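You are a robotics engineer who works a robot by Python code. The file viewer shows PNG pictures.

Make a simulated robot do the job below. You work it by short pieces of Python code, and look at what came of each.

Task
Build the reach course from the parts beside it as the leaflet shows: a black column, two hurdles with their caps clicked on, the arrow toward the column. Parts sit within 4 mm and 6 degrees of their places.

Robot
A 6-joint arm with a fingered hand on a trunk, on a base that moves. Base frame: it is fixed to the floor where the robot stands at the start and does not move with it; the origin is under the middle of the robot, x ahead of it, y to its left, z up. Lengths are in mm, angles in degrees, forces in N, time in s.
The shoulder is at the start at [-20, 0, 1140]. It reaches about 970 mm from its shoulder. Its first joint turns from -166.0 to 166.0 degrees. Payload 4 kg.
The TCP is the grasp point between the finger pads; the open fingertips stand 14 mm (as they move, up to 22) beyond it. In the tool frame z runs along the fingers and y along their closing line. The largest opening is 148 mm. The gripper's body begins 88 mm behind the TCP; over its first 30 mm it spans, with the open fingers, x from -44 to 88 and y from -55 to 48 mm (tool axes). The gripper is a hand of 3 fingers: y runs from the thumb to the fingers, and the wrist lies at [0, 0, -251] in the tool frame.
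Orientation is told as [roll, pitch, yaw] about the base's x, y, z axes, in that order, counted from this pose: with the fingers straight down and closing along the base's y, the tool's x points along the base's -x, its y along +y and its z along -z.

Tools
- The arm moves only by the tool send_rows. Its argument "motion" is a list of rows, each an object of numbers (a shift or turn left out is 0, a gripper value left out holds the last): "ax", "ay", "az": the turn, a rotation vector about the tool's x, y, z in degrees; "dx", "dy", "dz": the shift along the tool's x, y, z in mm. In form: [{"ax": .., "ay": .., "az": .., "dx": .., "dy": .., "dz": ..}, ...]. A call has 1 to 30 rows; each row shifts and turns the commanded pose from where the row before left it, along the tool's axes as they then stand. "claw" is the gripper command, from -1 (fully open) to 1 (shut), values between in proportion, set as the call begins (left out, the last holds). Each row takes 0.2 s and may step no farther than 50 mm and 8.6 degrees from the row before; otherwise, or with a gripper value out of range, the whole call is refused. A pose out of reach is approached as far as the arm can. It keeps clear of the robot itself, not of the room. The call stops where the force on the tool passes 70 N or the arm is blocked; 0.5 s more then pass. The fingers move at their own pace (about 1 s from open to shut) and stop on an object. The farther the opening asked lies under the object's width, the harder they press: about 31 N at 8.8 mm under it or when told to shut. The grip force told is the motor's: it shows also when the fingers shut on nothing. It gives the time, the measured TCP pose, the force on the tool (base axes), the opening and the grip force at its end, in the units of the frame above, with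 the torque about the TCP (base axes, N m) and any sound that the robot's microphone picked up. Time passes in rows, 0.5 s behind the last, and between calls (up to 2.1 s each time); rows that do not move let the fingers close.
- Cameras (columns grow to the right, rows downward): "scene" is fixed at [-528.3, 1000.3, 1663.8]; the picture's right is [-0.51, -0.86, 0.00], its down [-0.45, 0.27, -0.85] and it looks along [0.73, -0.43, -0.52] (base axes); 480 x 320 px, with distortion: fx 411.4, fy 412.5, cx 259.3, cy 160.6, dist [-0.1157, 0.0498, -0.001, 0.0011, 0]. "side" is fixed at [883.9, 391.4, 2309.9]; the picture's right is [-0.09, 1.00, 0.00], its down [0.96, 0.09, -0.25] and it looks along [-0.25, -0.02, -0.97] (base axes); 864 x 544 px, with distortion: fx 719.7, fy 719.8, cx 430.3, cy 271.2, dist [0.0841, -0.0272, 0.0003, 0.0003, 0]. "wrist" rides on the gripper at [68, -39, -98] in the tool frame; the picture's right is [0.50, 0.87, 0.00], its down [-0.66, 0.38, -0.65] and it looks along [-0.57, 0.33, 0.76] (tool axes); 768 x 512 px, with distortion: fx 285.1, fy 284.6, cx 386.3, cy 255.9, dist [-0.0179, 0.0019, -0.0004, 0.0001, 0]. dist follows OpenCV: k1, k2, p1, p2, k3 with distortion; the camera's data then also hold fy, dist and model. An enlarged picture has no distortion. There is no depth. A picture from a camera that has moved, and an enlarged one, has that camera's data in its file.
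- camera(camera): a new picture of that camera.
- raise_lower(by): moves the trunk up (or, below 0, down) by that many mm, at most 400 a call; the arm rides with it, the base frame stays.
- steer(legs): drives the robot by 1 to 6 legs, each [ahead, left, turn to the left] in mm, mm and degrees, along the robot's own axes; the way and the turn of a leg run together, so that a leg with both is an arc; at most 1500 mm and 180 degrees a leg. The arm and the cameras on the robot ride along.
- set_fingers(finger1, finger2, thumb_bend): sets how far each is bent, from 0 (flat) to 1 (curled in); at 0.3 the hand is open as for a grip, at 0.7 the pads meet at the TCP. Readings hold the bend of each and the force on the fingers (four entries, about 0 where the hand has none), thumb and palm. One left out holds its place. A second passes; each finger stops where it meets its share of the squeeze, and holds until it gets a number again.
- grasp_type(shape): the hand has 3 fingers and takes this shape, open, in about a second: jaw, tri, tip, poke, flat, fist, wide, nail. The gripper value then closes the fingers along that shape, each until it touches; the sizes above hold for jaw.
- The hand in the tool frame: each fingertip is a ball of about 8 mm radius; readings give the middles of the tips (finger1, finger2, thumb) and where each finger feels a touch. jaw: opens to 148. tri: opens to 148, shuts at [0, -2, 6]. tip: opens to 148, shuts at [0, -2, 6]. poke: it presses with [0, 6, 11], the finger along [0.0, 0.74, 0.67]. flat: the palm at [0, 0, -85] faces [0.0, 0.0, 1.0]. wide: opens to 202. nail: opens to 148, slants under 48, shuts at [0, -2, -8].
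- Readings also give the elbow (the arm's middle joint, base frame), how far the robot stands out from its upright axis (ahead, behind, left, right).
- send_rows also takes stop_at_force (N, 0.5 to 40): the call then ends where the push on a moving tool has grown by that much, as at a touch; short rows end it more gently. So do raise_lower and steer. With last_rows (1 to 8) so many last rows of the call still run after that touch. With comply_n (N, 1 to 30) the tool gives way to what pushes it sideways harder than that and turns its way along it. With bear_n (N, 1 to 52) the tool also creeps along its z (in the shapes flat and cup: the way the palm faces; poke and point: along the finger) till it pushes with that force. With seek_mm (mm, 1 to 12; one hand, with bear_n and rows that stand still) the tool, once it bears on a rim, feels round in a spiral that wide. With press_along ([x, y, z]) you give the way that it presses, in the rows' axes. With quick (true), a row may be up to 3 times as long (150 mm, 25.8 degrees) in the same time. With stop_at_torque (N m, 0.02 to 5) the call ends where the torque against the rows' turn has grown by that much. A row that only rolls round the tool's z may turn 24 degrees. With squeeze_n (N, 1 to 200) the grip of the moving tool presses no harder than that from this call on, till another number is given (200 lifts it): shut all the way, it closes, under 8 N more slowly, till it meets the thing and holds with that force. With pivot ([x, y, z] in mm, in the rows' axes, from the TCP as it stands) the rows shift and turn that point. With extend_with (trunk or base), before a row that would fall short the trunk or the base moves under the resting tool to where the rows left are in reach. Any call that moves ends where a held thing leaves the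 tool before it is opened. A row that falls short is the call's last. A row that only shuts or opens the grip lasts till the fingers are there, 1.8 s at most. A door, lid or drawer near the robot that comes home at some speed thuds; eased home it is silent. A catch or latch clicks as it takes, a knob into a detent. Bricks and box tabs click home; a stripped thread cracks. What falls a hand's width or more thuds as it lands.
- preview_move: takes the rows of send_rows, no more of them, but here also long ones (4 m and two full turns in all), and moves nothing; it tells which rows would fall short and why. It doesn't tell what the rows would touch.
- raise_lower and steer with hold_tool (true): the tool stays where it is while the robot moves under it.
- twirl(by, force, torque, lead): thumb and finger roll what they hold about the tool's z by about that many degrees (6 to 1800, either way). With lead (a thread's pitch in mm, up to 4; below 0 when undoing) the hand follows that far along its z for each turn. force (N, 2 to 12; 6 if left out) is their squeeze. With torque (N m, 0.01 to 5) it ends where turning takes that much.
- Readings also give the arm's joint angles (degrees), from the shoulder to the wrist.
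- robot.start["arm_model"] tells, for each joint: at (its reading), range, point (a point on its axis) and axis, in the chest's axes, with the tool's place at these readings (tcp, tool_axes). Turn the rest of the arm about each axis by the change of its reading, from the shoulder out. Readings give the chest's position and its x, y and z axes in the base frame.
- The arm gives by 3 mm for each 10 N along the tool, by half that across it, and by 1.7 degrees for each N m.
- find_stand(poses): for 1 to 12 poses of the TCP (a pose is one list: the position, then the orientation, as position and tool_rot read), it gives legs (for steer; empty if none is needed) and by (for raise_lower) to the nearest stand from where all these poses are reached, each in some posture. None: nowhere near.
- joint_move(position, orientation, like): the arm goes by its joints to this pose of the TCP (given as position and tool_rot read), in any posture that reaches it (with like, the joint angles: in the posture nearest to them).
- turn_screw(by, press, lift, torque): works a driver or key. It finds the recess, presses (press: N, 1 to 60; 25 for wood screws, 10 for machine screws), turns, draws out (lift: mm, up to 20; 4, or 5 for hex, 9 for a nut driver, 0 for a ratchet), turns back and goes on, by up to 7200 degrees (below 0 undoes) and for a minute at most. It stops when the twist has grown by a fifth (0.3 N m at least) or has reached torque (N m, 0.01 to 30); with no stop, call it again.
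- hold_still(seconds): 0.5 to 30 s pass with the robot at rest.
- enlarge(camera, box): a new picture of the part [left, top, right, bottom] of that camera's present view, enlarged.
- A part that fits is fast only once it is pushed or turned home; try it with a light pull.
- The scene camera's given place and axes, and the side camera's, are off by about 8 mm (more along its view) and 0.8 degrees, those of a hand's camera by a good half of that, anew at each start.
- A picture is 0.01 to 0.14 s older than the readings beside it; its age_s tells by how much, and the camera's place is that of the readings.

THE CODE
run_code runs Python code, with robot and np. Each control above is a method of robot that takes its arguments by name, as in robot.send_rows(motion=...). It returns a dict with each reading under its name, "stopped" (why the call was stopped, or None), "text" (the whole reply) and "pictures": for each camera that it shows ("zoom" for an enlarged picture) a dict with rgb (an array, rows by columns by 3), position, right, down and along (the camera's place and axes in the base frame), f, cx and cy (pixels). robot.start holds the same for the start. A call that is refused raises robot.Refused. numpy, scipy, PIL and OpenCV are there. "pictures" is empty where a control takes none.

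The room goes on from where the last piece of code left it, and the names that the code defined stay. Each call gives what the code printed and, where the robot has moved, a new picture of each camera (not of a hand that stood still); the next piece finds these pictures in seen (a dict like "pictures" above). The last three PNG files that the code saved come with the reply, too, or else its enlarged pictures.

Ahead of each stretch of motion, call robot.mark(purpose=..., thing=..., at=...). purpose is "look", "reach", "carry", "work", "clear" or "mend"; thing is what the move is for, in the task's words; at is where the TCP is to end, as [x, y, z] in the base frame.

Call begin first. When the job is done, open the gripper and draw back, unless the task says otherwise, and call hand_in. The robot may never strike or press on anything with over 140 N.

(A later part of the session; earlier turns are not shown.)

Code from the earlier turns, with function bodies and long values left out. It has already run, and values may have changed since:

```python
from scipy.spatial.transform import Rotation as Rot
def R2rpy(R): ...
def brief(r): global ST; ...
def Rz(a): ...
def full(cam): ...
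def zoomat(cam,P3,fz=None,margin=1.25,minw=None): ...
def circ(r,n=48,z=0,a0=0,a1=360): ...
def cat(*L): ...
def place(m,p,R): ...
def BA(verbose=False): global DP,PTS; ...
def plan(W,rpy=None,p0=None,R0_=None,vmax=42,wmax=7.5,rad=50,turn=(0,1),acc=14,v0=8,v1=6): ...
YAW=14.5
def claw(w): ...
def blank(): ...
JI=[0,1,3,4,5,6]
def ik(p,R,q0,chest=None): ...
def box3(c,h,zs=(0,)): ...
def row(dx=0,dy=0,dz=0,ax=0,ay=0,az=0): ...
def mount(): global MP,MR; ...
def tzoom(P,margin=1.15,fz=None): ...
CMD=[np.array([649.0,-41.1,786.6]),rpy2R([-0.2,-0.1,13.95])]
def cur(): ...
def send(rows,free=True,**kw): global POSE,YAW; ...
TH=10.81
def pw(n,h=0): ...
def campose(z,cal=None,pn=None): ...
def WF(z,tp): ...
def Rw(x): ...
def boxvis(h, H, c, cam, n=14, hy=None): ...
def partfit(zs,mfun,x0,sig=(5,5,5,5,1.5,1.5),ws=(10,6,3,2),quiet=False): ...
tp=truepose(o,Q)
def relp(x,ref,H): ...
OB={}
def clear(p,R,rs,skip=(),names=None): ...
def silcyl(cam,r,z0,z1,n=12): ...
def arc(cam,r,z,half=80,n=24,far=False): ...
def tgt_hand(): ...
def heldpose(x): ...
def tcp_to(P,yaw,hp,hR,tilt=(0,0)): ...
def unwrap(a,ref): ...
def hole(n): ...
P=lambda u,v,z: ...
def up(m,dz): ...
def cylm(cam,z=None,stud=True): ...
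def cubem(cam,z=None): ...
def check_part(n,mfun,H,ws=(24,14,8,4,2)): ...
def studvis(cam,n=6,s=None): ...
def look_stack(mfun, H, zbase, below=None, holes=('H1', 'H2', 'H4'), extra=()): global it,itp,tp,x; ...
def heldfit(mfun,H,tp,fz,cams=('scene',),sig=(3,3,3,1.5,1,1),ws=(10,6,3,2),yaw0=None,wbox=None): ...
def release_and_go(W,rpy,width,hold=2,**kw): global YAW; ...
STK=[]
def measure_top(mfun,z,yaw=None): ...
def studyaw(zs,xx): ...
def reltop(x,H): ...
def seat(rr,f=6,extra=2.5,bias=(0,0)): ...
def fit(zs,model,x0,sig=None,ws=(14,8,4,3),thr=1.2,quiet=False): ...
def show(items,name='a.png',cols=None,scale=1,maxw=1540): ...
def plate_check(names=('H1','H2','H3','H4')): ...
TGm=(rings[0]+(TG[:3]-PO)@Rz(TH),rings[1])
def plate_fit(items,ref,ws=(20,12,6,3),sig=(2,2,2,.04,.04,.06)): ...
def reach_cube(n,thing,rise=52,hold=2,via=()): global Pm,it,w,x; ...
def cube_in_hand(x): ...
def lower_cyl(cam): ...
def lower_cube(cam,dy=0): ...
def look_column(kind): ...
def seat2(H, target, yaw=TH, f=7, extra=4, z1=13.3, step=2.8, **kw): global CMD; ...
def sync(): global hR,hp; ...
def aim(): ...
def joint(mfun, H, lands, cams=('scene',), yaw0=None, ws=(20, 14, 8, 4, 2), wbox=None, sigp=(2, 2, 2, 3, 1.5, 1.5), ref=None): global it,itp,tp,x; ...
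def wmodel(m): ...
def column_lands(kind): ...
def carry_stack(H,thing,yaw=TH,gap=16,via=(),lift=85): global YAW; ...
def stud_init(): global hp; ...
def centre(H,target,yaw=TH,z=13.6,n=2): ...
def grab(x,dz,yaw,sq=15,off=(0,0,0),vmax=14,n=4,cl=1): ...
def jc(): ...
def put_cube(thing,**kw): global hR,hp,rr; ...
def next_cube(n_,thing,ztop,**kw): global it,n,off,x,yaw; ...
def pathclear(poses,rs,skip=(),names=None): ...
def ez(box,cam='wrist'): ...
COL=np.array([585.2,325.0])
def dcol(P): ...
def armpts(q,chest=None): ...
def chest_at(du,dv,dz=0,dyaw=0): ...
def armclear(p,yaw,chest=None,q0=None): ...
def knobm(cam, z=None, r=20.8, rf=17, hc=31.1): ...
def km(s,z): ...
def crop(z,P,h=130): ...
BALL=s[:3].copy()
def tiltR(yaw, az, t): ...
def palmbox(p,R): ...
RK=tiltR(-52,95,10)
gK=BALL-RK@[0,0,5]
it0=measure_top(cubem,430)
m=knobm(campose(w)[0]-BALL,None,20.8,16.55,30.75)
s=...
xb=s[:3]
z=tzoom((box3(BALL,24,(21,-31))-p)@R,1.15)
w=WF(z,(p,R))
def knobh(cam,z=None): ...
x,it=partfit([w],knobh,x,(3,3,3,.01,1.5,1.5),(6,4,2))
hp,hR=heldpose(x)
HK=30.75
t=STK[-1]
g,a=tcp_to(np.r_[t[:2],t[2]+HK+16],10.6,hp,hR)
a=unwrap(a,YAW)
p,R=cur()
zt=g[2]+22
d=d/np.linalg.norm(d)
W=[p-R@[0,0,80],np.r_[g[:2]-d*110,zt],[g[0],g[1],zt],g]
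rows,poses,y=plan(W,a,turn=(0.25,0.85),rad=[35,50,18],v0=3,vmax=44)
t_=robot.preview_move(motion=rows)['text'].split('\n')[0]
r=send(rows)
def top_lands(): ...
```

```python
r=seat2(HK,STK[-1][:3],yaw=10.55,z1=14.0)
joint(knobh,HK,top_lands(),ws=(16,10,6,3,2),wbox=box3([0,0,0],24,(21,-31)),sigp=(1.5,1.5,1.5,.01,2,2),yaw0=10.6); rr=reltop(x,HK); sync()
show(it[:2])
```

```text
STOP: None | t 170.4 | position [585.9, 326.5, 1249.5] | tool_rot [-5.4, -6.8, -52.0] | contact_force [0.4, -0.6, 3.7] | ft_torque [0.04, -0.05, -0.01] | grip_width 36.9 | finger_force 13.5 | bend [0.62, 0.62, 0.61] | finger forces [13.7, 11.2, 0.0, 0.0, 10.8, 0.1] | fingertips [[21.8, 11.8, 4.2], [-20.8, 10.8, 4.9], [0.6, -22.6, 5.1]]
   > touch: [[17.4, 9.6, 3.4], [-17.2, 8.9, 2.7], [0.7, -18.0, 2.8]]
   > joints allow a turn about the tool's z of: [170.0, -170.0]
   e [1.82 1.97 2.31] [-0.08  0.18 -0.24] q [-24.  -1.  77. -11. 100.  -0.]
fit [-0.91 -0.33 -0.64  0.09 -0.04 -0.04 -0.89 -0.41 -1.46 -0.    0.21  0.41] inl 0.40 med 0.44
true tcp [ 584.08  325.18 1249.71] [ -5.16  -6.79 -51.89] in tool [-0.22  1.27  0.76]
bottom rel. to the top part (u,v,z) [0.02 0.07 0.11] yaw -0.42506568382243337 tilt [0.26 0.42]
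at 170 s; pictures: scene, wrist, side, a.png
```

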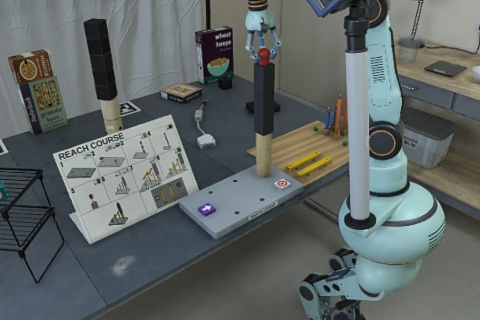

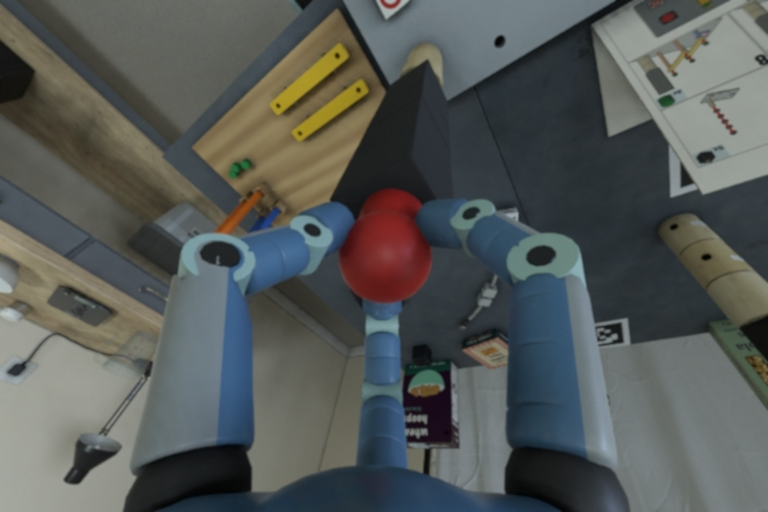

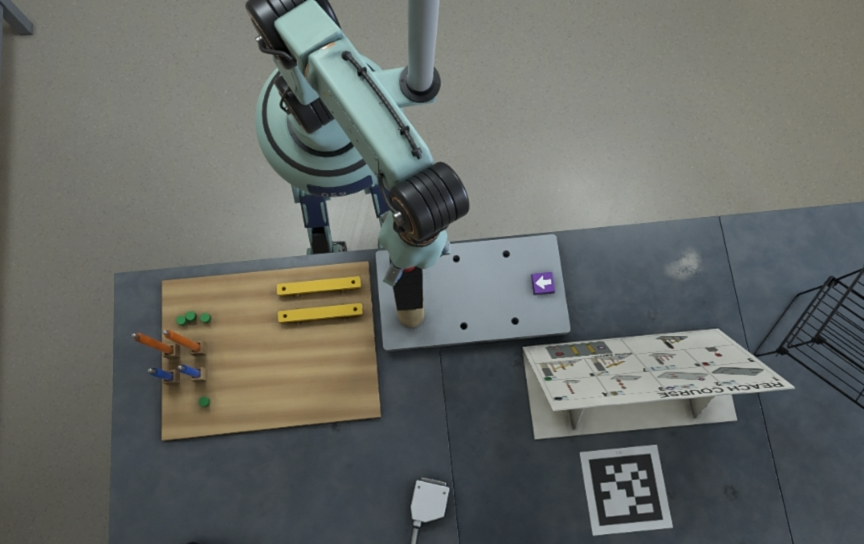

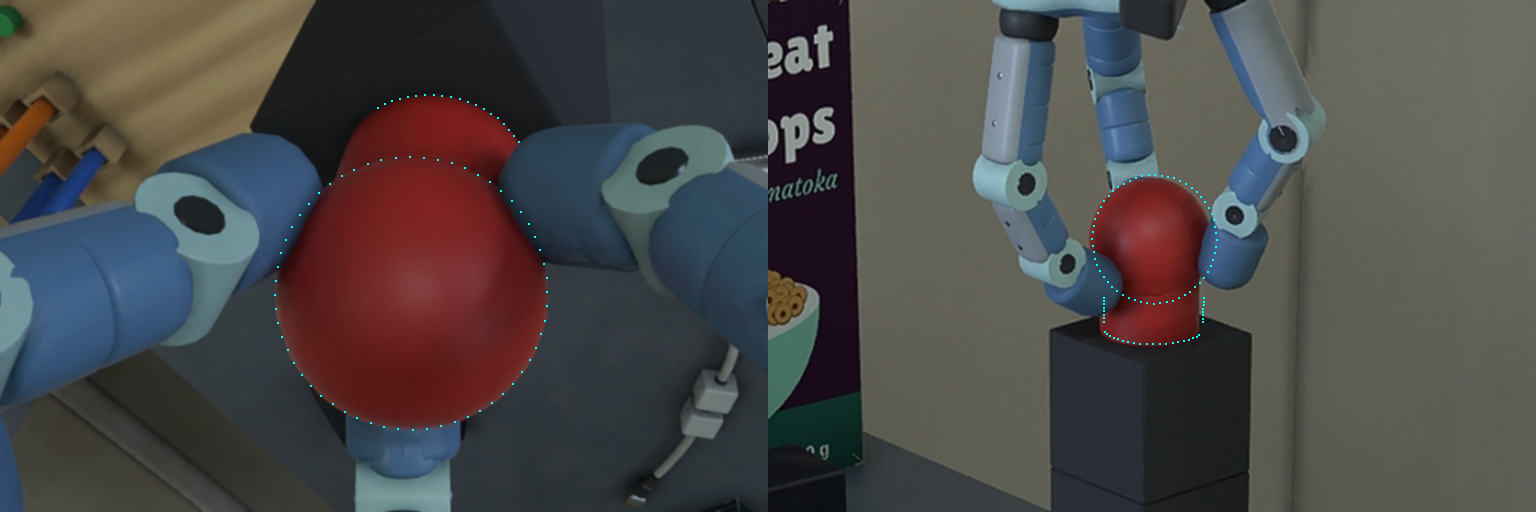

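```python
def postm(cam,L,rb=7.9,rp=4.0,Lp=22.,z1=None,bottom=False,pin=True):
    # origin at the shoulder's centre, z up; L = visible body length
    Ls=[silcyl(cam,rb,-1 if z1 is None else z1,-L,30)]
    if pin:
        Ls+=[circ(rb-0.1,30,0,*(lambda a:(a-150,a+150))(np.degrees(np.arctan2(cam[1],cam[0])))),silcyl(cam,rp,3,Lp-2,8),circ(rp-1.1,16,Lp)]
    if bottom: Ls.append(arc(cam,rb-0.1,-L,70,16))
    return cat(*Ls)
PO_={}
items=[]
for n_,L in(('o2',160),('o1',160),('b2',80),('b1',80)):
    c=PTS[n_]-[0,0,22]; B=box3(c,12,(26,-L))
    zs=[zoomat('side',B,margin=1.1),zoomat('scene',B,margin=1.1)]
    def mod(s,z):
        Rr=Rw([0,s[3],s[4]]); return place(postm(Rr.T@(campose(z)[0]-s[:3]),L,s[5],s[6],s[7]),s[:3],Rr)
    s=fit(zs,mod,[*c,0,0,8,4,22],[3,3,3,2,2,.5,.3,2],ws=(8,5,3,2)); PO_[n_]=s
    if n_ in('o2','b2'): items+=[(z,mod(s,z)[0][::2]) for z in zs]
show(items)
```

```text
fit [ 694.16 -116.04  959.74    0.26   -0.2     7.87    3.92   19.59] inl 0.86 med 0.23
fit [ 704.52 -169.76  959.79   -0.     -0.12    7.91    3.97   21.55] inl 0.70 med 0.20
fit [ 748.43 -105.71  879.01    0.33   -0.11    7.92    4.03   20.22] inl 0.93 med 0.23
fit [ 758.7  -159.78  879.15   -0.32   -0.      7.95    4.     21.33] inl 0.69 med 0.28
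at 170 s; pictures: a.png
```

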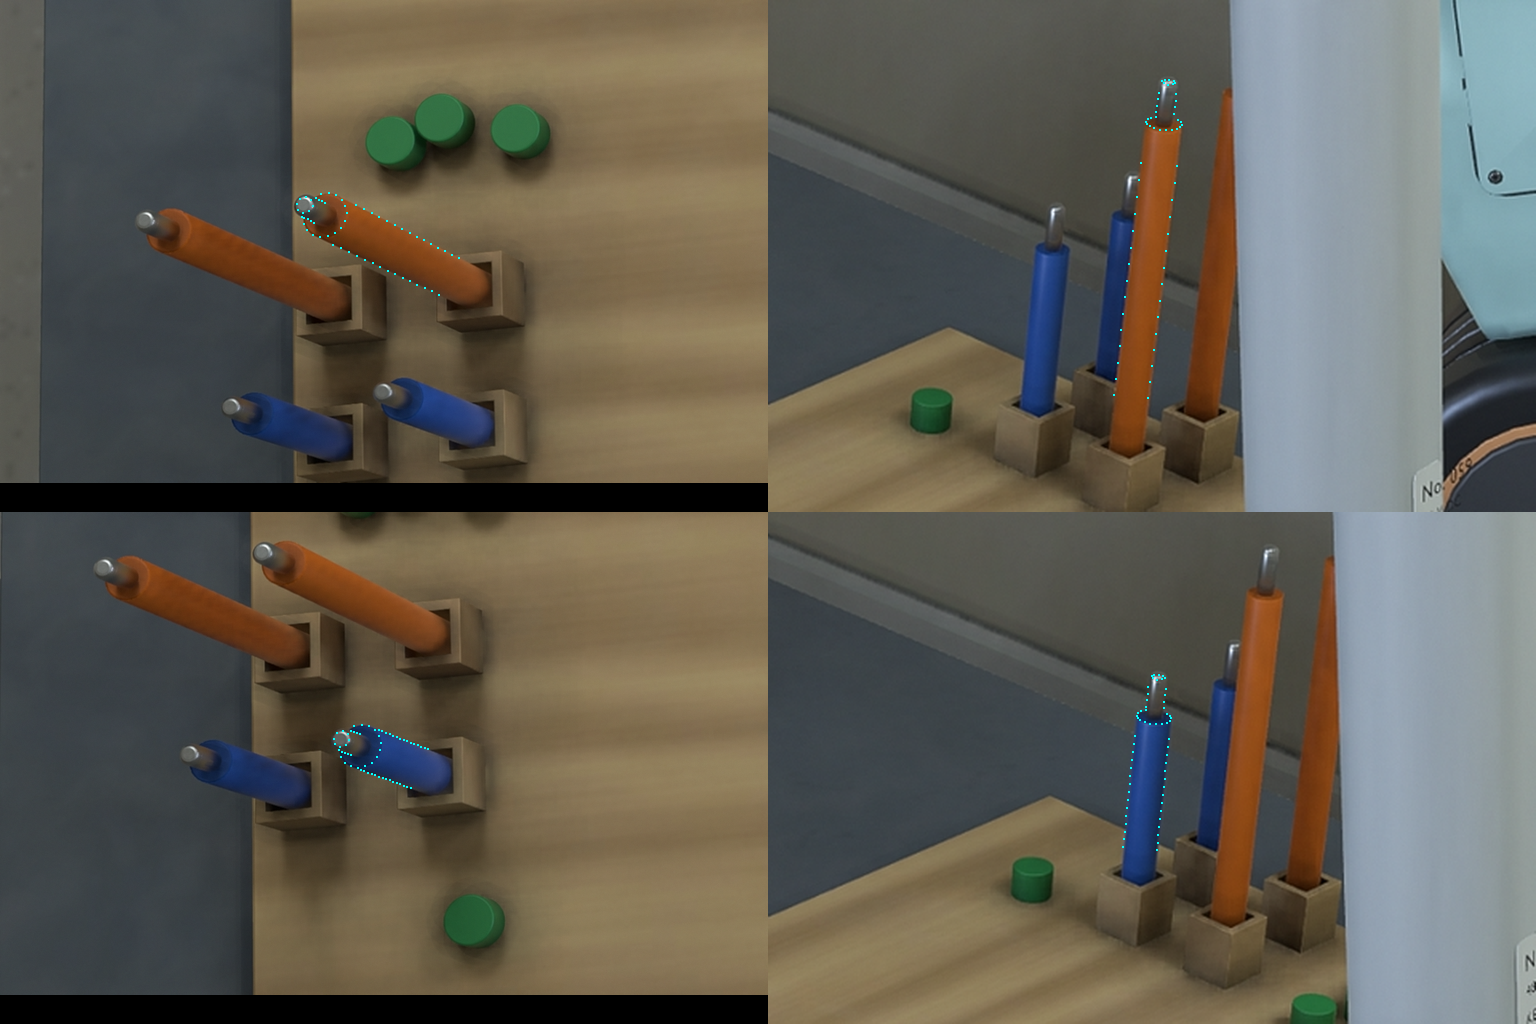

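```python
POST={'o2':np.r_[PO_['o2'][:2],959.4],'o1':np.r_[PO_['o1'][:2],959.4],'b2':np.r_[PO_['b2'][:2],879.3],'b1':np.r_[PO_['b1'][:2],879.3]}
LEN={'o':192.1,'b':112.0}
def pathcheck(poses,rs,held=None,skip=(),arm=True,verbose=True):
    # held: (points in tool frame, radii)
    q=np.array(ST['joint angles']); out=[]; p0,R0=cur(); seq=[]
    for p_,R_ in poses:
        seq+=[((p0+p_)/2,R_),(p_,R_)]; p0=p_
    for i,(p_,R_) in enumerate(seq):
        d,n_=clear(p_,R_,rs,skip); dh,nh=999,''
        if held is not None:
            P=held[0]@R_.T+p_; dd={k:float((f(P)-held[1]).min()) for k,f in OB.items() if k not in skip}; nh=min(dd,key=dd.get); dh=dd[nh]
        da=999
        if arm:
            q,e=ik(p_,R_,q); P,r=armpts(q); da=float((dcol(P)-r).min())
        out.append((d,n_,dh,nh,da,q[JI].round(0),p_.round(0)))
    if verbose:
        print('hand',' '.join('%.0f%s'%o[:2] for o in out[1::2]))
        if held is not None: print('held',' '.join('%.0f%s'%o[2:4] for o in out[1::2]))
        if arm: print('arm',' '.join('%.0f'%o[4] for o in out[1::2])); Q_=np.array([o[5] for o in out]); print('q range',Q_.min(0),Q_.max(0))
    return min(o[0] for o in out),min(o[2] for o in out),min(o[4] for o in out)
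def prev(rows):
    t_=robot.preview_move(motion=rows)['text'].split('\n')[0]; print('preview:',t_[:200]); return 'every row' in t_
CMD[0]=tp[0]+[0,0,-0.5]; CMD[1]=tp[1].copy(); p,R=cur()
c=POST['o2']; hov=c+[0,0,44]; d=(hov-p)[:2]; d/=np.linalg.norm(d); p1=p-R@[0,0,56]
W=[p1,p1+np.r_[d*130,0],hov+[-6,25,70],hov]
kw=dict(rad=[14,45,45],v0=6,vmax=46,turn=(0.15,0.7))
rows,poses,y=plan(W,[0,0,-52],**kw); print(len(rows)); print(pathcheck(poses,(37,37,37))); prev(rows); blank()
```

```text
17
hand 5col 16col 17col 20col 45col 70col 95col 123col 155col 189col 191o2 151o2 114o2 78o2 48o2 32o2 27o2
arm 111 136 153 156 166 173 178 190 210 236 266 271 265 261 258 256 255
q range [-25.  -5.  65. -11.  62. -71.] [ 44.  19.  92.   8. 110.  -1.]
(4.414033674687104, 999, 104.80483498077535)
preview: every row is in reach
at 170 s; pictures: scene, wrist, side, a.png
```

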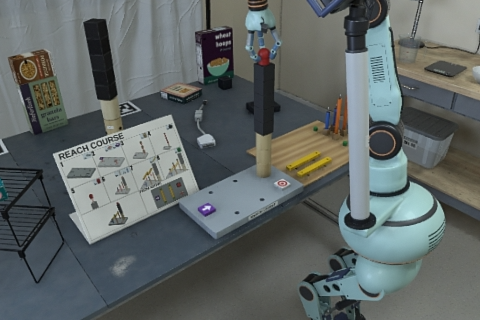

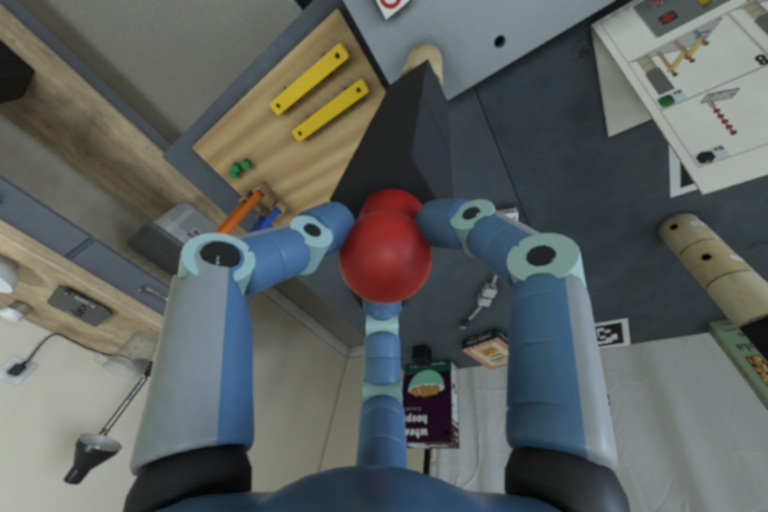

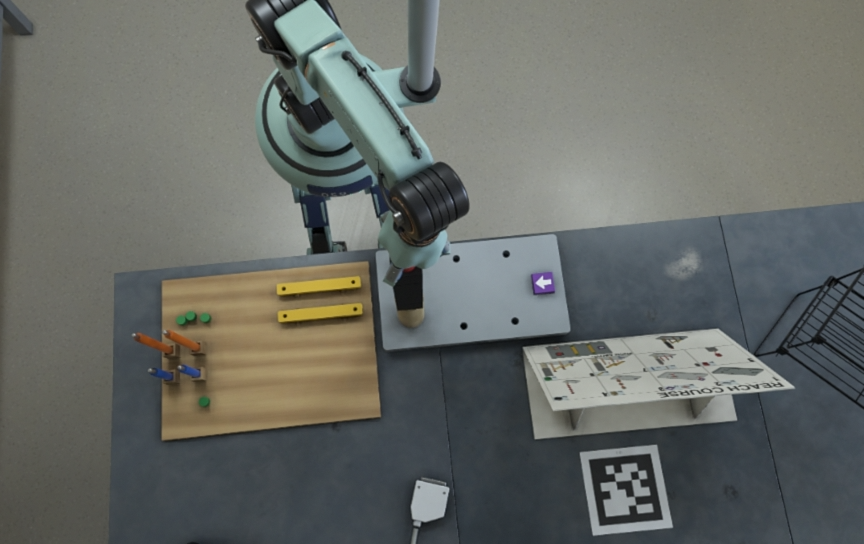

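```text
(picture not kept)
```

```python
robot.mark(purpose='reach',thing='first orange post',at=[round(c[0]),round(c[1]),round(c[2]-12)])
r=release_and_go(W,[0,0,-52],58,2,**kw)
def see_post(n_,ws=(24,14,8,4,2)):
    c=POST[n_]; L=LEN[n_[0]]-32; p,R=cur(); z=tzoom((box3(c,10,(23,-L))-p)@R,1.15); w=WF(z,(p,R))
    m=postm(campose(w)[0]-c,L,7.95,4.0,21.5)
    s=fit([w],lambda s,z:place(m,s[:3],Rw([0,s[3],s[4]])),[*c,0,0],[4,4,1.5,.4,.4],ws=ws); print('seen-known',s[:3]-c)
    return s,(w,place(m,s[:3],Rw([0,s[3],s[4]]))[0])
sp,i1=see_post('o2')
B=box3([*COL,1249],28,(24,-45)); zs=[zoomat('side',B),zoomat('scene',B)]
xk,itk=partfit(zs,knobh,[*COL,1248.8,TH,0,0],(3,3,3,.01,2,2),(8,4,2)); reltop(xk,HK)
show([i1,itk[1]])
```

```text
19 rows STOP: None | t 175.7 | position [695.2, -116.1, 1005.5] | tool_rot [-0.2, 0.1, -52.0] | contact_force [-0.2, 0.3, 0.8] | ft_torque [0.01, 0.04, 0.0] | grip_width 57.5 | finger_force 0.0 | bend [0.55, 0.54, 0.55] | finger forces [0.0, 0.0, 0.0, 0.0, 0.0, 0.0] | fingertips [[31.8, 17.7, 4.9], [-32.3, 17.3, 6.6], [0.0, -36.8, 6.4]]
   > joints allow a turn about the tool's z of: [240.0, -100.0]
   e [ 1.04 -0.06  2.1 ] [-0.04  0.22  0.  ] q [ 44.  19.  92.   8.  63. -70.]
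fit [ 693.98 -116.61  959.82    0.27    0.04] inl 0.88 med 0.25
seen-known [-0.18 -0.58  0.42]
fit [ 584.92  325.95 1248.87   10.81    1.65    1.09] inl 0.80 med 0.32
bottom rel. to the top part (u,v,z) [-0.44  1.21  0.12] yaw -4.950021974536867e-07 tilt [1.65 1.09]
at 176 s; pictures: scene, wrist, side, a.png
```

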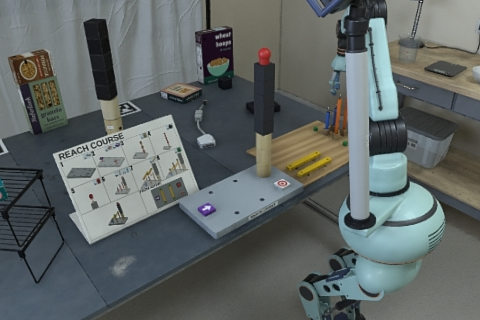

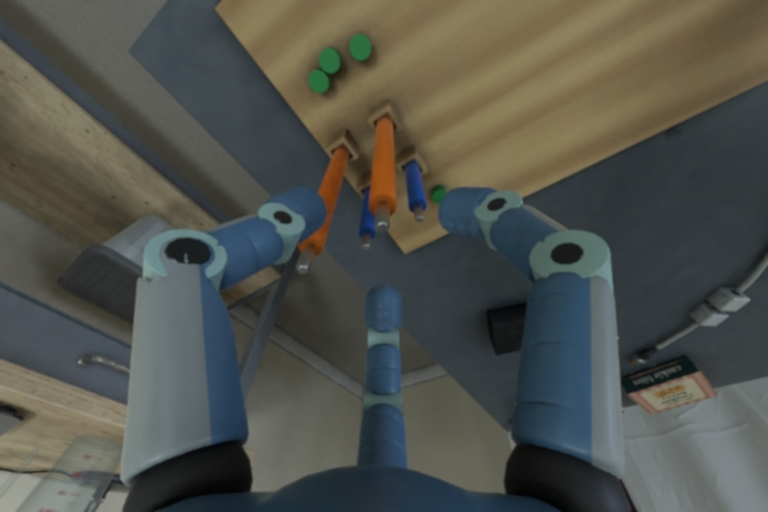

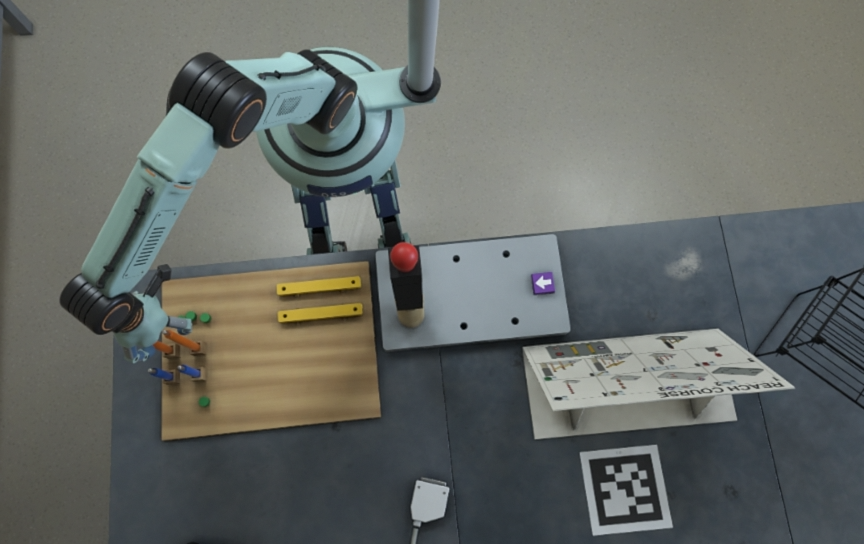

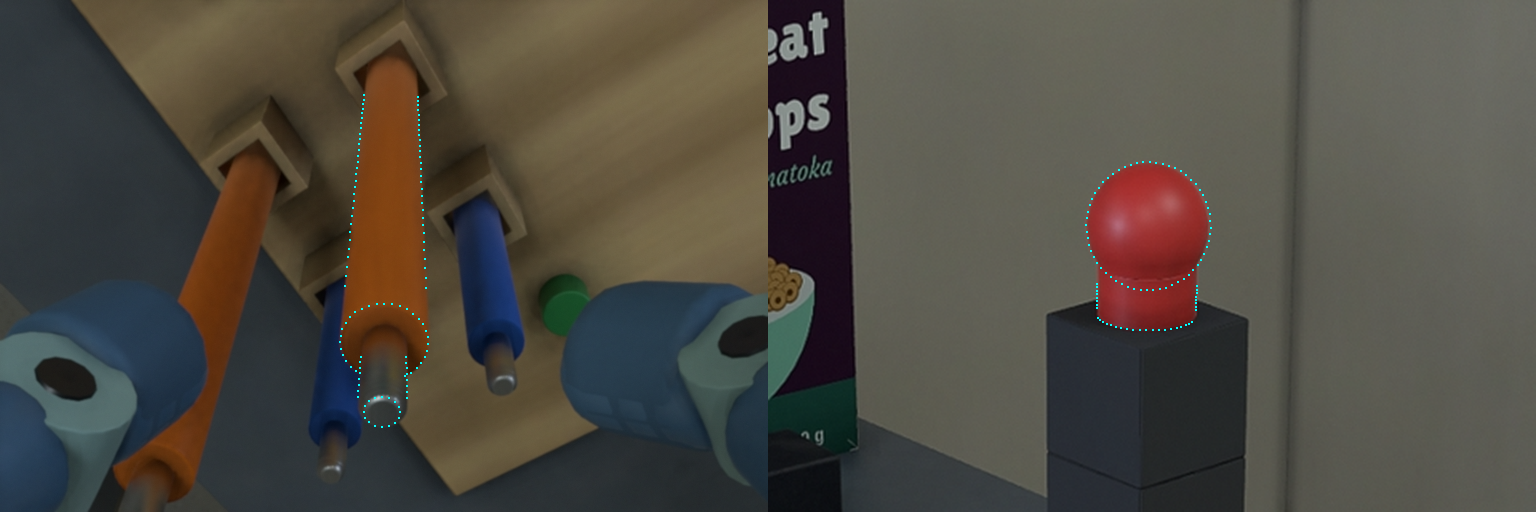

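```python
def grab_post(sp,dz=-14,sq=14,yaw=-52):
    g=sp[:3]+[0,0,dz]; rows,poses,y=plan([g],[0,0,yaw],vmax=18)
    r=send(rows,claw=claw(28)); assert not r['stopped']
    return send([row()]*4,claw=1,squeeze_n=sq)
r=grab_post(sp)
def post_in_hand(n_,x0):
    L=LEN[n_[0]]-32; p,R=cur(); z=tzoom((box3(x0,10,(23,-L))-p)@R,1.1); w=WF(z,(p,R))
    x,it=partfit([w],lambda cam,z=None:postm(cam,L,7.95,4.0,21.5),[*x0[:3],0,0,0],(2,2,1,.01,1,1),(16,8,4,2)); print('in tool',(x[:3]-p)@R); return x,it
x,it=post_in_hand('o2',sp); show(it)
```

```text
STOP: None | t 177.0 | position [695.2, -117.6, 945.0] | tool_rot [-0.3, 0.4, -52.1] | contact_force [0.2, 0.2, 0.7] | ft_torque [0.01, -0.03, 0.01] | grip_width 27.4 | finger_force 0.1 | bend [0.62, 0.63, 0.62] | finger forces [0.0, 0.0, 0.0, 0.0, 0.1, 0.1] | fingertips [[18.8, 10.7, 6.1], [-17.4, 11.2, 6.0], [0.2, -22.6, 5.3]]
   > joints allow a turn about the tool's z of: [240.0, -100.0]
   e [ 1.22 -0.99 -0.82] [ 0.13  0.48 -0.1 ] q [ 43.  23.  96.   8.  55. -71.]
STOP: None | t 178.8 | position [695.2, -117.5, 945.1] | tool_rot [-0.3, 0.3, -52.1] | contact_force [-0.4, 1.0, -0.2] | ft_torque [0.02, 0.01, -0.02] | grip_width 11.8 | finger_force 14.0 | bend [0.68, 0.68, 0.66] | finger forces [12.1, 11.7, 0.1, 0.1, 12.5, 0.0] | fingertips [[9.8, 6.4, 6.1], [-10.8, 6.4, 5.4], [-0.1, -14.4, 6.6]]
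   > mean force: [-0.16, 0.21, 0.01]
   > touch: [[7.7, 3.5, 6.1], [-5.7, 2.9, 5.1], [0.4, -9.3, 6.0]]
   > joints allow a turn about the tool's z of: [240.0, -100.0]
   e [ 0.91 -0.64 -0.52] [ 0.02  0.3  -0.07] q [ 43.  23.  96.   8.  55. -71.]
fit [ 694.45 -118.5   960.01    0.      1.11    0.69] inl 0.76 med 0.34
in tool [ -1.09  -0.99 -14.53]
at 179 s; pictures: scene, wrist, side, a.png
```

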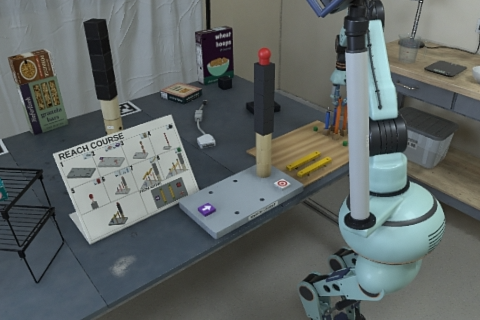

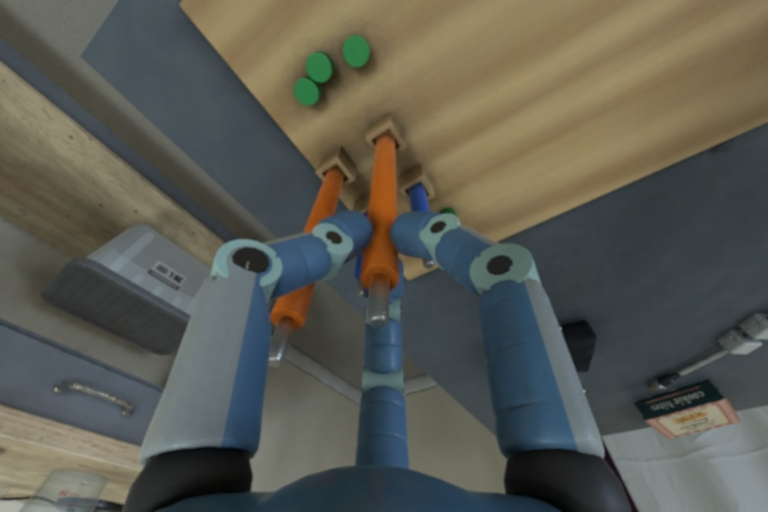

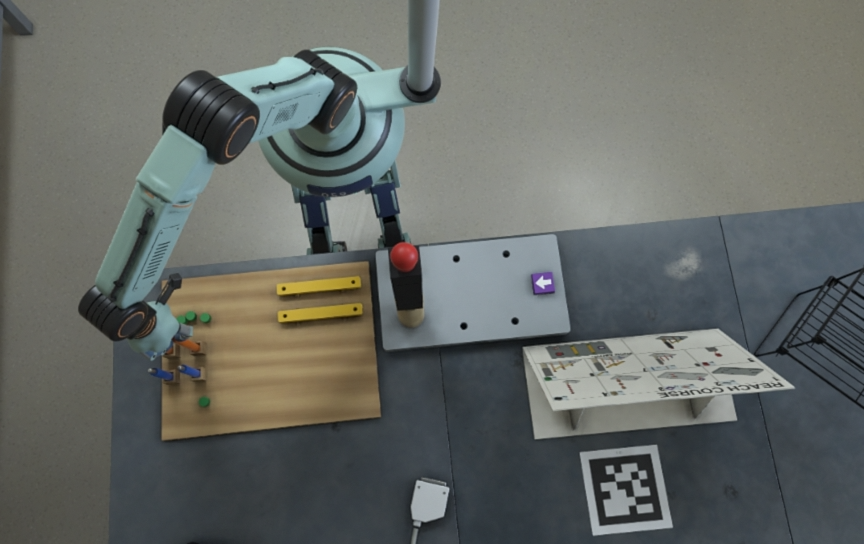

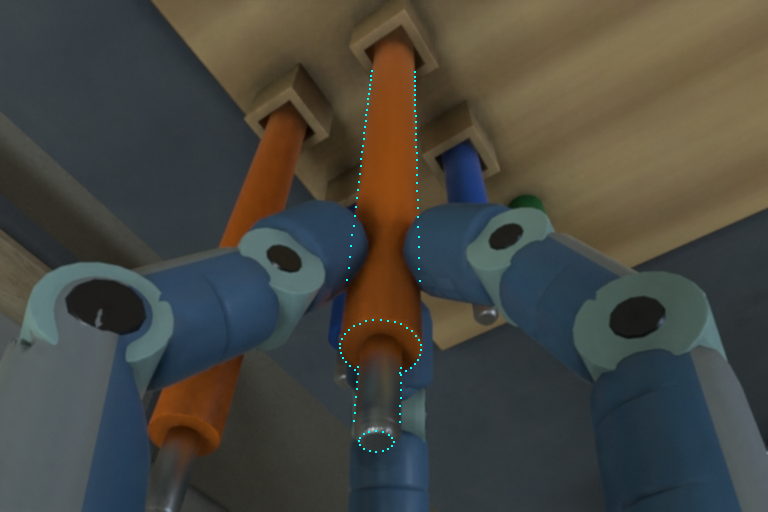

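```python
hp,hR=heldpose(x); OB.pop('o2')
def heldpost(L):
    zz=np.linspace(0,-L+8,24); return hp+np.outer(zz,hR[:,2]),np.full(24,8.)
def around(az,r,z): return [COL[0]+r*np.cos(np.radians(az)),COL[1]+r*np.sin(np.radians(az)),z]
def post_goal(hn,L,gap=10):
    g,a=tcp_to(pw(hn,L+gap),x[3],hp,hR); return g,unwrap(a,YAW)
g,a=post_goal('H2',192.1); p,R=cur(); zc=1005
W=[np.r_[p[:2],zc],around(205,150,zc),around(160,150,zc),around(118,145,zc),np.r_[g[:2],zc-5],g]
kw=dict(rad=[16,60,50,50,16],v0=2,vmax=42,turn=(0.1,0.8),acc=9)
rows,poses,y=plan(W,a,**kw); print(len(rows),g,a)
print(pathcheck(poses,(14,14,14),heldpost(192),skip=('ho2',))); prev(rows); print(np.round([q[0] for q in poses[:5]],1)); blank()
```

```text
24 [599.06 440.63 975.46] [ -0.27  -1.15 -52.04]
hand 27o1 28o1 33o1 54o1 86o1 122o1 159o1 196o1 167col 134col 104col 79col 64col 59col 59col 57col 54col 50col 49col 51col 45col 36col 33col 31col
held 34ho1 34ho1 37o1 52b2 64capC 82capC 111capC 145capC 182capC 185col 154col 129col 113col 106col 105col 102col 99col 95col 94col 95col 85col 79col 77col 77col
arm 249 251 253 256 260 262 243 207 171 138 108 83 68 63 63 63 60 58 58 59 51 37 28 25
q range [-39. -19.  93.  -9.  51. -71.] [ 44.  23. 138.   8.  61.  21.]
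(27.170405836813188, 33.60685393370462, 24.98815657637425)
preview: every row is in reach
[[ 694.5 -117.   951.6]
 [ 694.5 -117.   966.1]
 [ 694.5 -117.   989. ]
 [ 682.9  -99.1 1005. ]
 [ 661.7  -66.3 1005. ]]
at 179 s; pictures: scene, wrist, side, a.png
```

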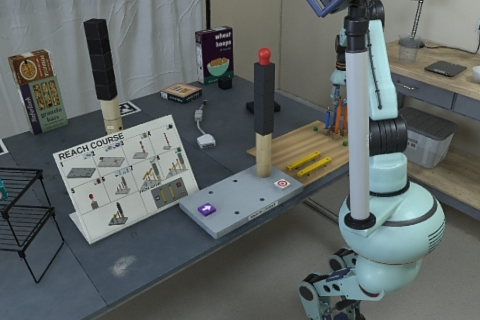

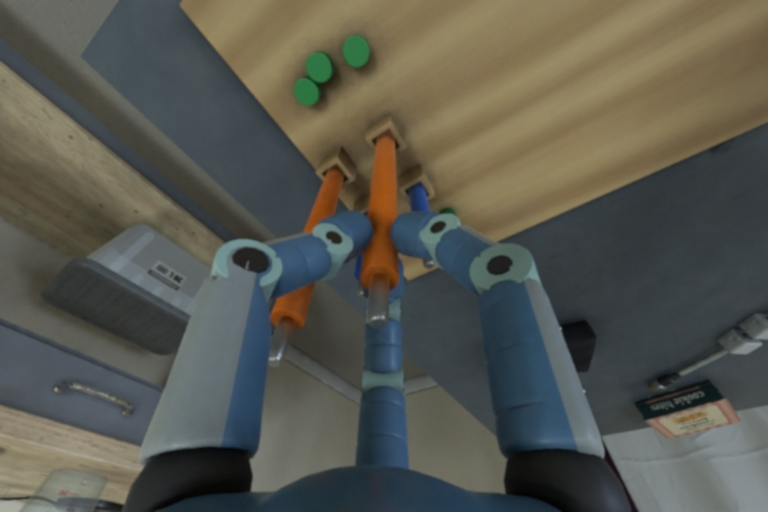

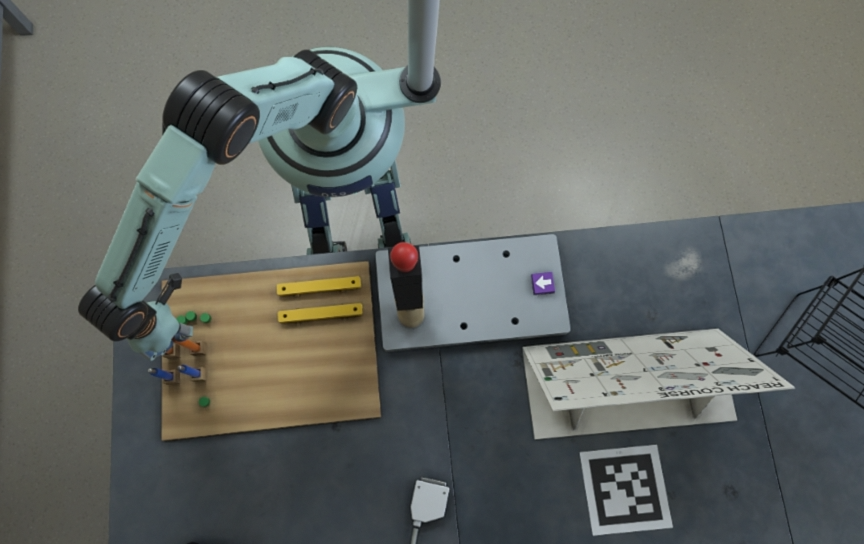

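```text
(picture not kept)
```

```python
W[0]=np.r_[p[:2],1014]
rows,poses,y=plan(W,a,**kw)
robot.mark(purpose='carry',thing='first orange post',at=[round(g[0]),round(g[1]),round(g[2]-30)])
r=send(rows)
fz=full('wrist'); p,R=cur()
zw=tzoom((box3(pw('H2'),14,(0,25))-p)@R,1.1,fz); zs=[WF(zw,(p,R)),zoomat('scene',box3(pw('H2'),20,(0,60))),zoomat('side',box3(pw('H2'),20,(0,60)))]
Pm=np.vstack([wmodel(hole('H2'))[0][::2],place(circ(7.9,24,-192.1),p+R@hp,R@hR)[0]])
show([(z,Pm) for z in zs]+[(zs[0],None)])
```

```text
STOP: None | t 184.0 | position [601.0, 442.4, 974.6] | tool_rot [-0.3, -1.0, -52.2] | contact_force [0.2, -0.1, -0.1] | ft_torque [0.0, 0.0, -0.02] | grip_width 11.6 | finger_force 13.7 | bend [0.68, 0.68, 0.66] | finger forces [12.4, 11.5, 0.0, 0.0, 14.1, 0.1] | fingertips [[11.6, 6.4, 6.0], [-10.1, 6.3, 5.0], [-0.1, -14.4, 6.6]]
   > touch: [[6.5, 3.0, 6.0], [-5.7, 2.7, 4.8], [0.4, -8.7, 5.9]]
   > joints allow a turn about the tool's z of: [160.0, -180.0]
   e [ 1.94  1.77 -0.86] [ 0.1   0.12 -0.16] q [-29.  16. 100.  -7.  56.   9.]
at 184 s; pictures: scene, wrist, side, a.png
```

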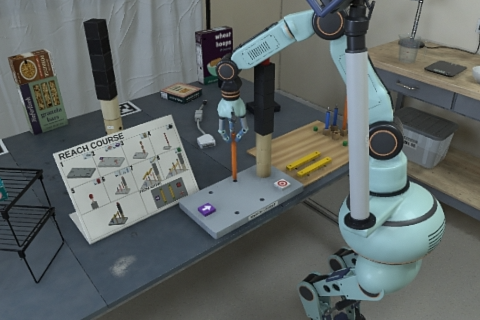

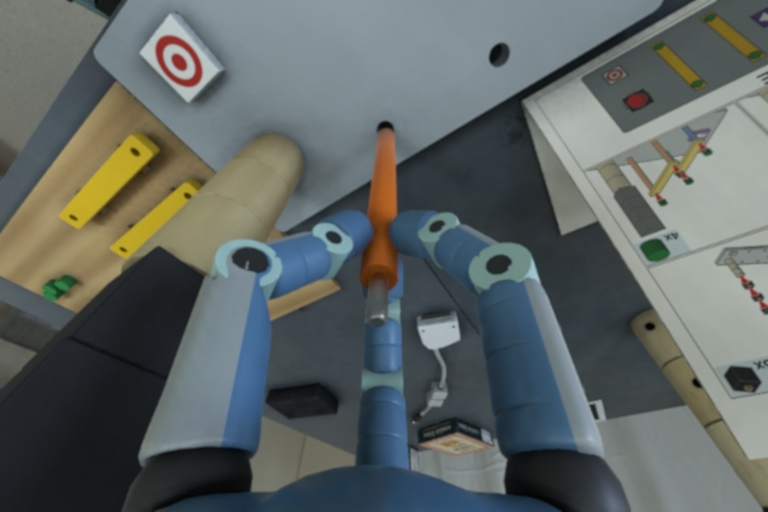

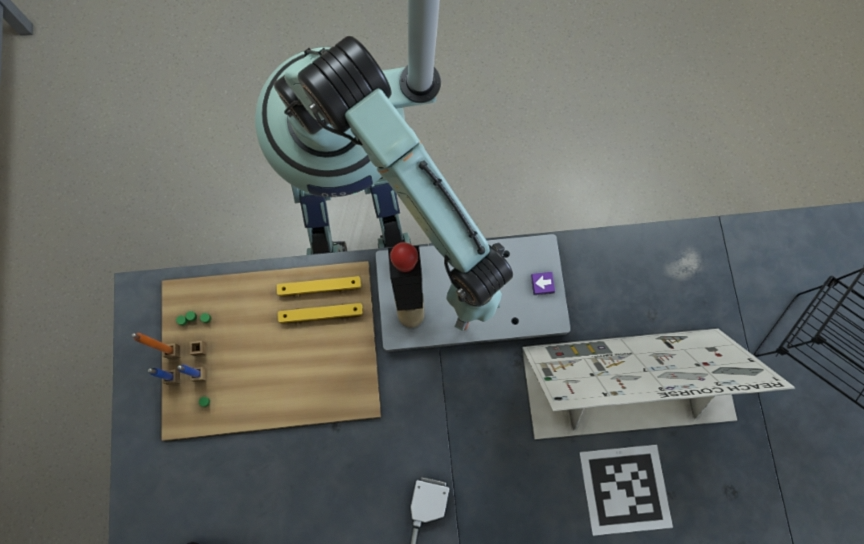

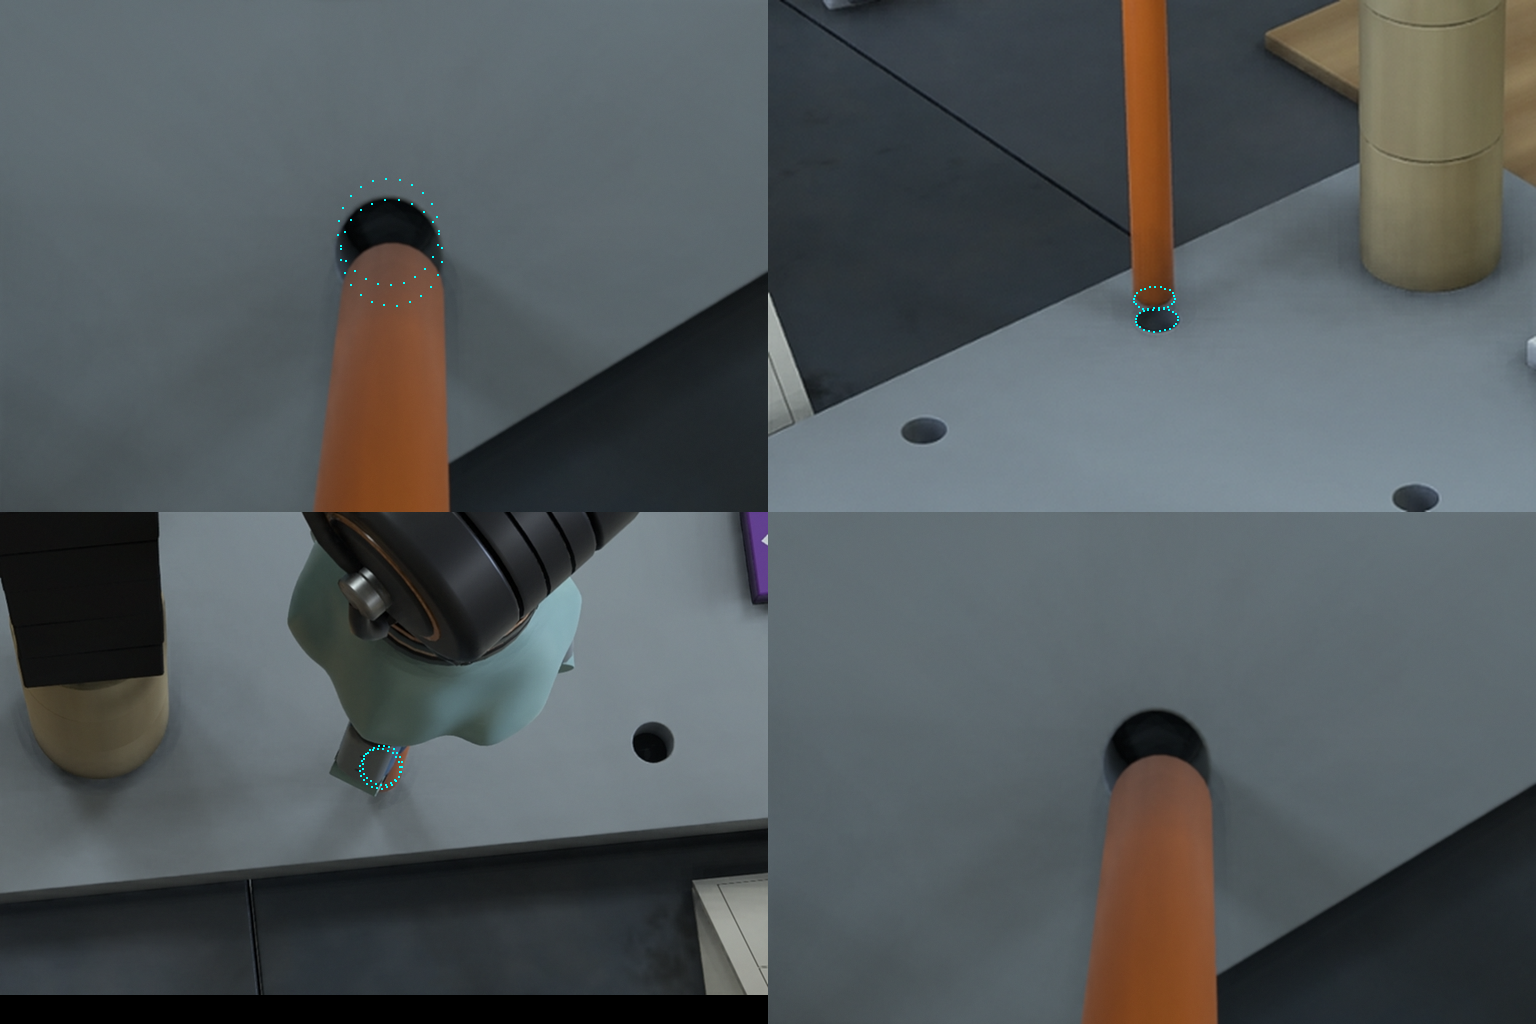

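```python
def post_joint(hn,L,lands,ch=1.5,ws=(26,14,8,4,2),cams=('scene',),sigp=(1,1,.7,1.5,1.5)):
    global tp,x,it
    p,R=cur(); fz=full('wrist'); c0=p+R@hp; R1=R@hR; bot=c0+R1@[0,0,-L]
    def top(cam): return cat(silcyl(cam,7.95,-35,-L+ch+2,30),circ(7.85,30,0,*(lambda a:(a-150,a+150))(np.degrees(np.arctan2(cam[1],cam[0])))),silcyl(cam,4,3,19.5,8))
    def foot(cam): return cat(silcyl(cam,7.95,-L+50,-L+ch+2,10),arc(cam,7.95,-L+ch,70,20))
    camh=hR.T@(MP-hp); zs=[]
    z=tzoom((box3(c0,10,(23,-L))-p)@R,1.05,fz); z['k']='h'; z['m']=top(camh); zs.append(z)
    zf_=tzoom((box3(bot,14,(-10,15))-p)@R,1.1,fz); z=dict(zf_); z['k']='h'; z['m']=foot(camh); zs.append(z)
    z=dict(zf_); z['k']='l'; cl=(p+R@MP-pw(hn)); z['m']=place(arc(cl,8.08,0,85,24),pw(hn),np.eye(3)); zs.append(z)
    for c_ in cams:
        z=zoomat(c_,box3(c0,10,(23,-L-12)),margin=1.05); cam=R1.T@(campose(z)[0]-c0); z['k']='f'
        z['m']=cat(silcyl(cam,7.95,-35,-L+ch+2,40),arc(cam,7.95-ch*0.6,-L,50,10),silcyl(cam,4,3,19.5,6),circ(7.85,16,0)); zs.append(z)
    for m_ in lands:
        z=tzoom((m_[0]-p)@R,1.35,fz); z['k']='l'; z['m']=m_; zs.append(z)
    def un(s):
        R_=Rot.from_rotvec(s[3:6],degrees=True).as_matrix()@R
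        return p+s[:3],R_,hp+s[6:9],Rot.from_rotvec([s[9],s[10],0],degrees=True).as_matrix()@hR
    def model(s,z):
        p_,R_,h_,Q_=un(s)
        if z['k']=='h': return place(z['m'],h_,Q_)
        if z['k']=='f': return place(z['m'],p_+R_@h_,R_@Q_)
        return (z['m'][0]-p_)@R_,z['m'][1]@R_
    s=fit(zs,model,np.zeros(11),[2,2,1.5,.2,.2,.15,*sigp],ws=ws)
    p_,R_,h_,Q_=un(s); tp=(p_,R_); Rr=R_@Q_; yaw0=R2rpy(R_)[2]+52
    e=Rot.from_matrix(Rr@Rz(-yaw0)).as_rotvec(degrees=True); x=np.r_[p_+R_@h_,yaw0+e[2],e[0],e[1]]
    it=[(z,model(s,z)[0]) for z in zs]; print('true tcp',p_,R2rpy(R_),'in tool',h_); sync(); return relp(x,hn,L)
LAND={'H2':[wmodel(hole('H4')),wmodel((TGm[0][::2],TGm[1][::2]))]}
# start from the post's bottom as the wrist camera sees it
rr=post_joint('H2',192.1,LAND['H2'],ws=(45,26,14,8,4,2))
zz=zoomat('scene',box3(pw('H2'),10,(0,20)))
show([it[1],it[2],it[3],(crop(zz,pw('H2',10),45),None)]+it[4:],scale=1)
```

```text
fit [-1.69  1.53 -2.13 -0.15  0.1  -0.08  0.7  -0.61  0.07 -0.1  -0.07] inl 0.74 med 0.39
true tcp [597.86 442.61 973.11] [ -0.45  -1.16 -52.16] in tool [ -0.38  -1.6  -14.46]
bottom rel (u,v,z) [-1.75  2.19  7.58] yaw -10.929512361063532 tilt [-0.11  0.01]
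at 184 s; pictures: a.png
```

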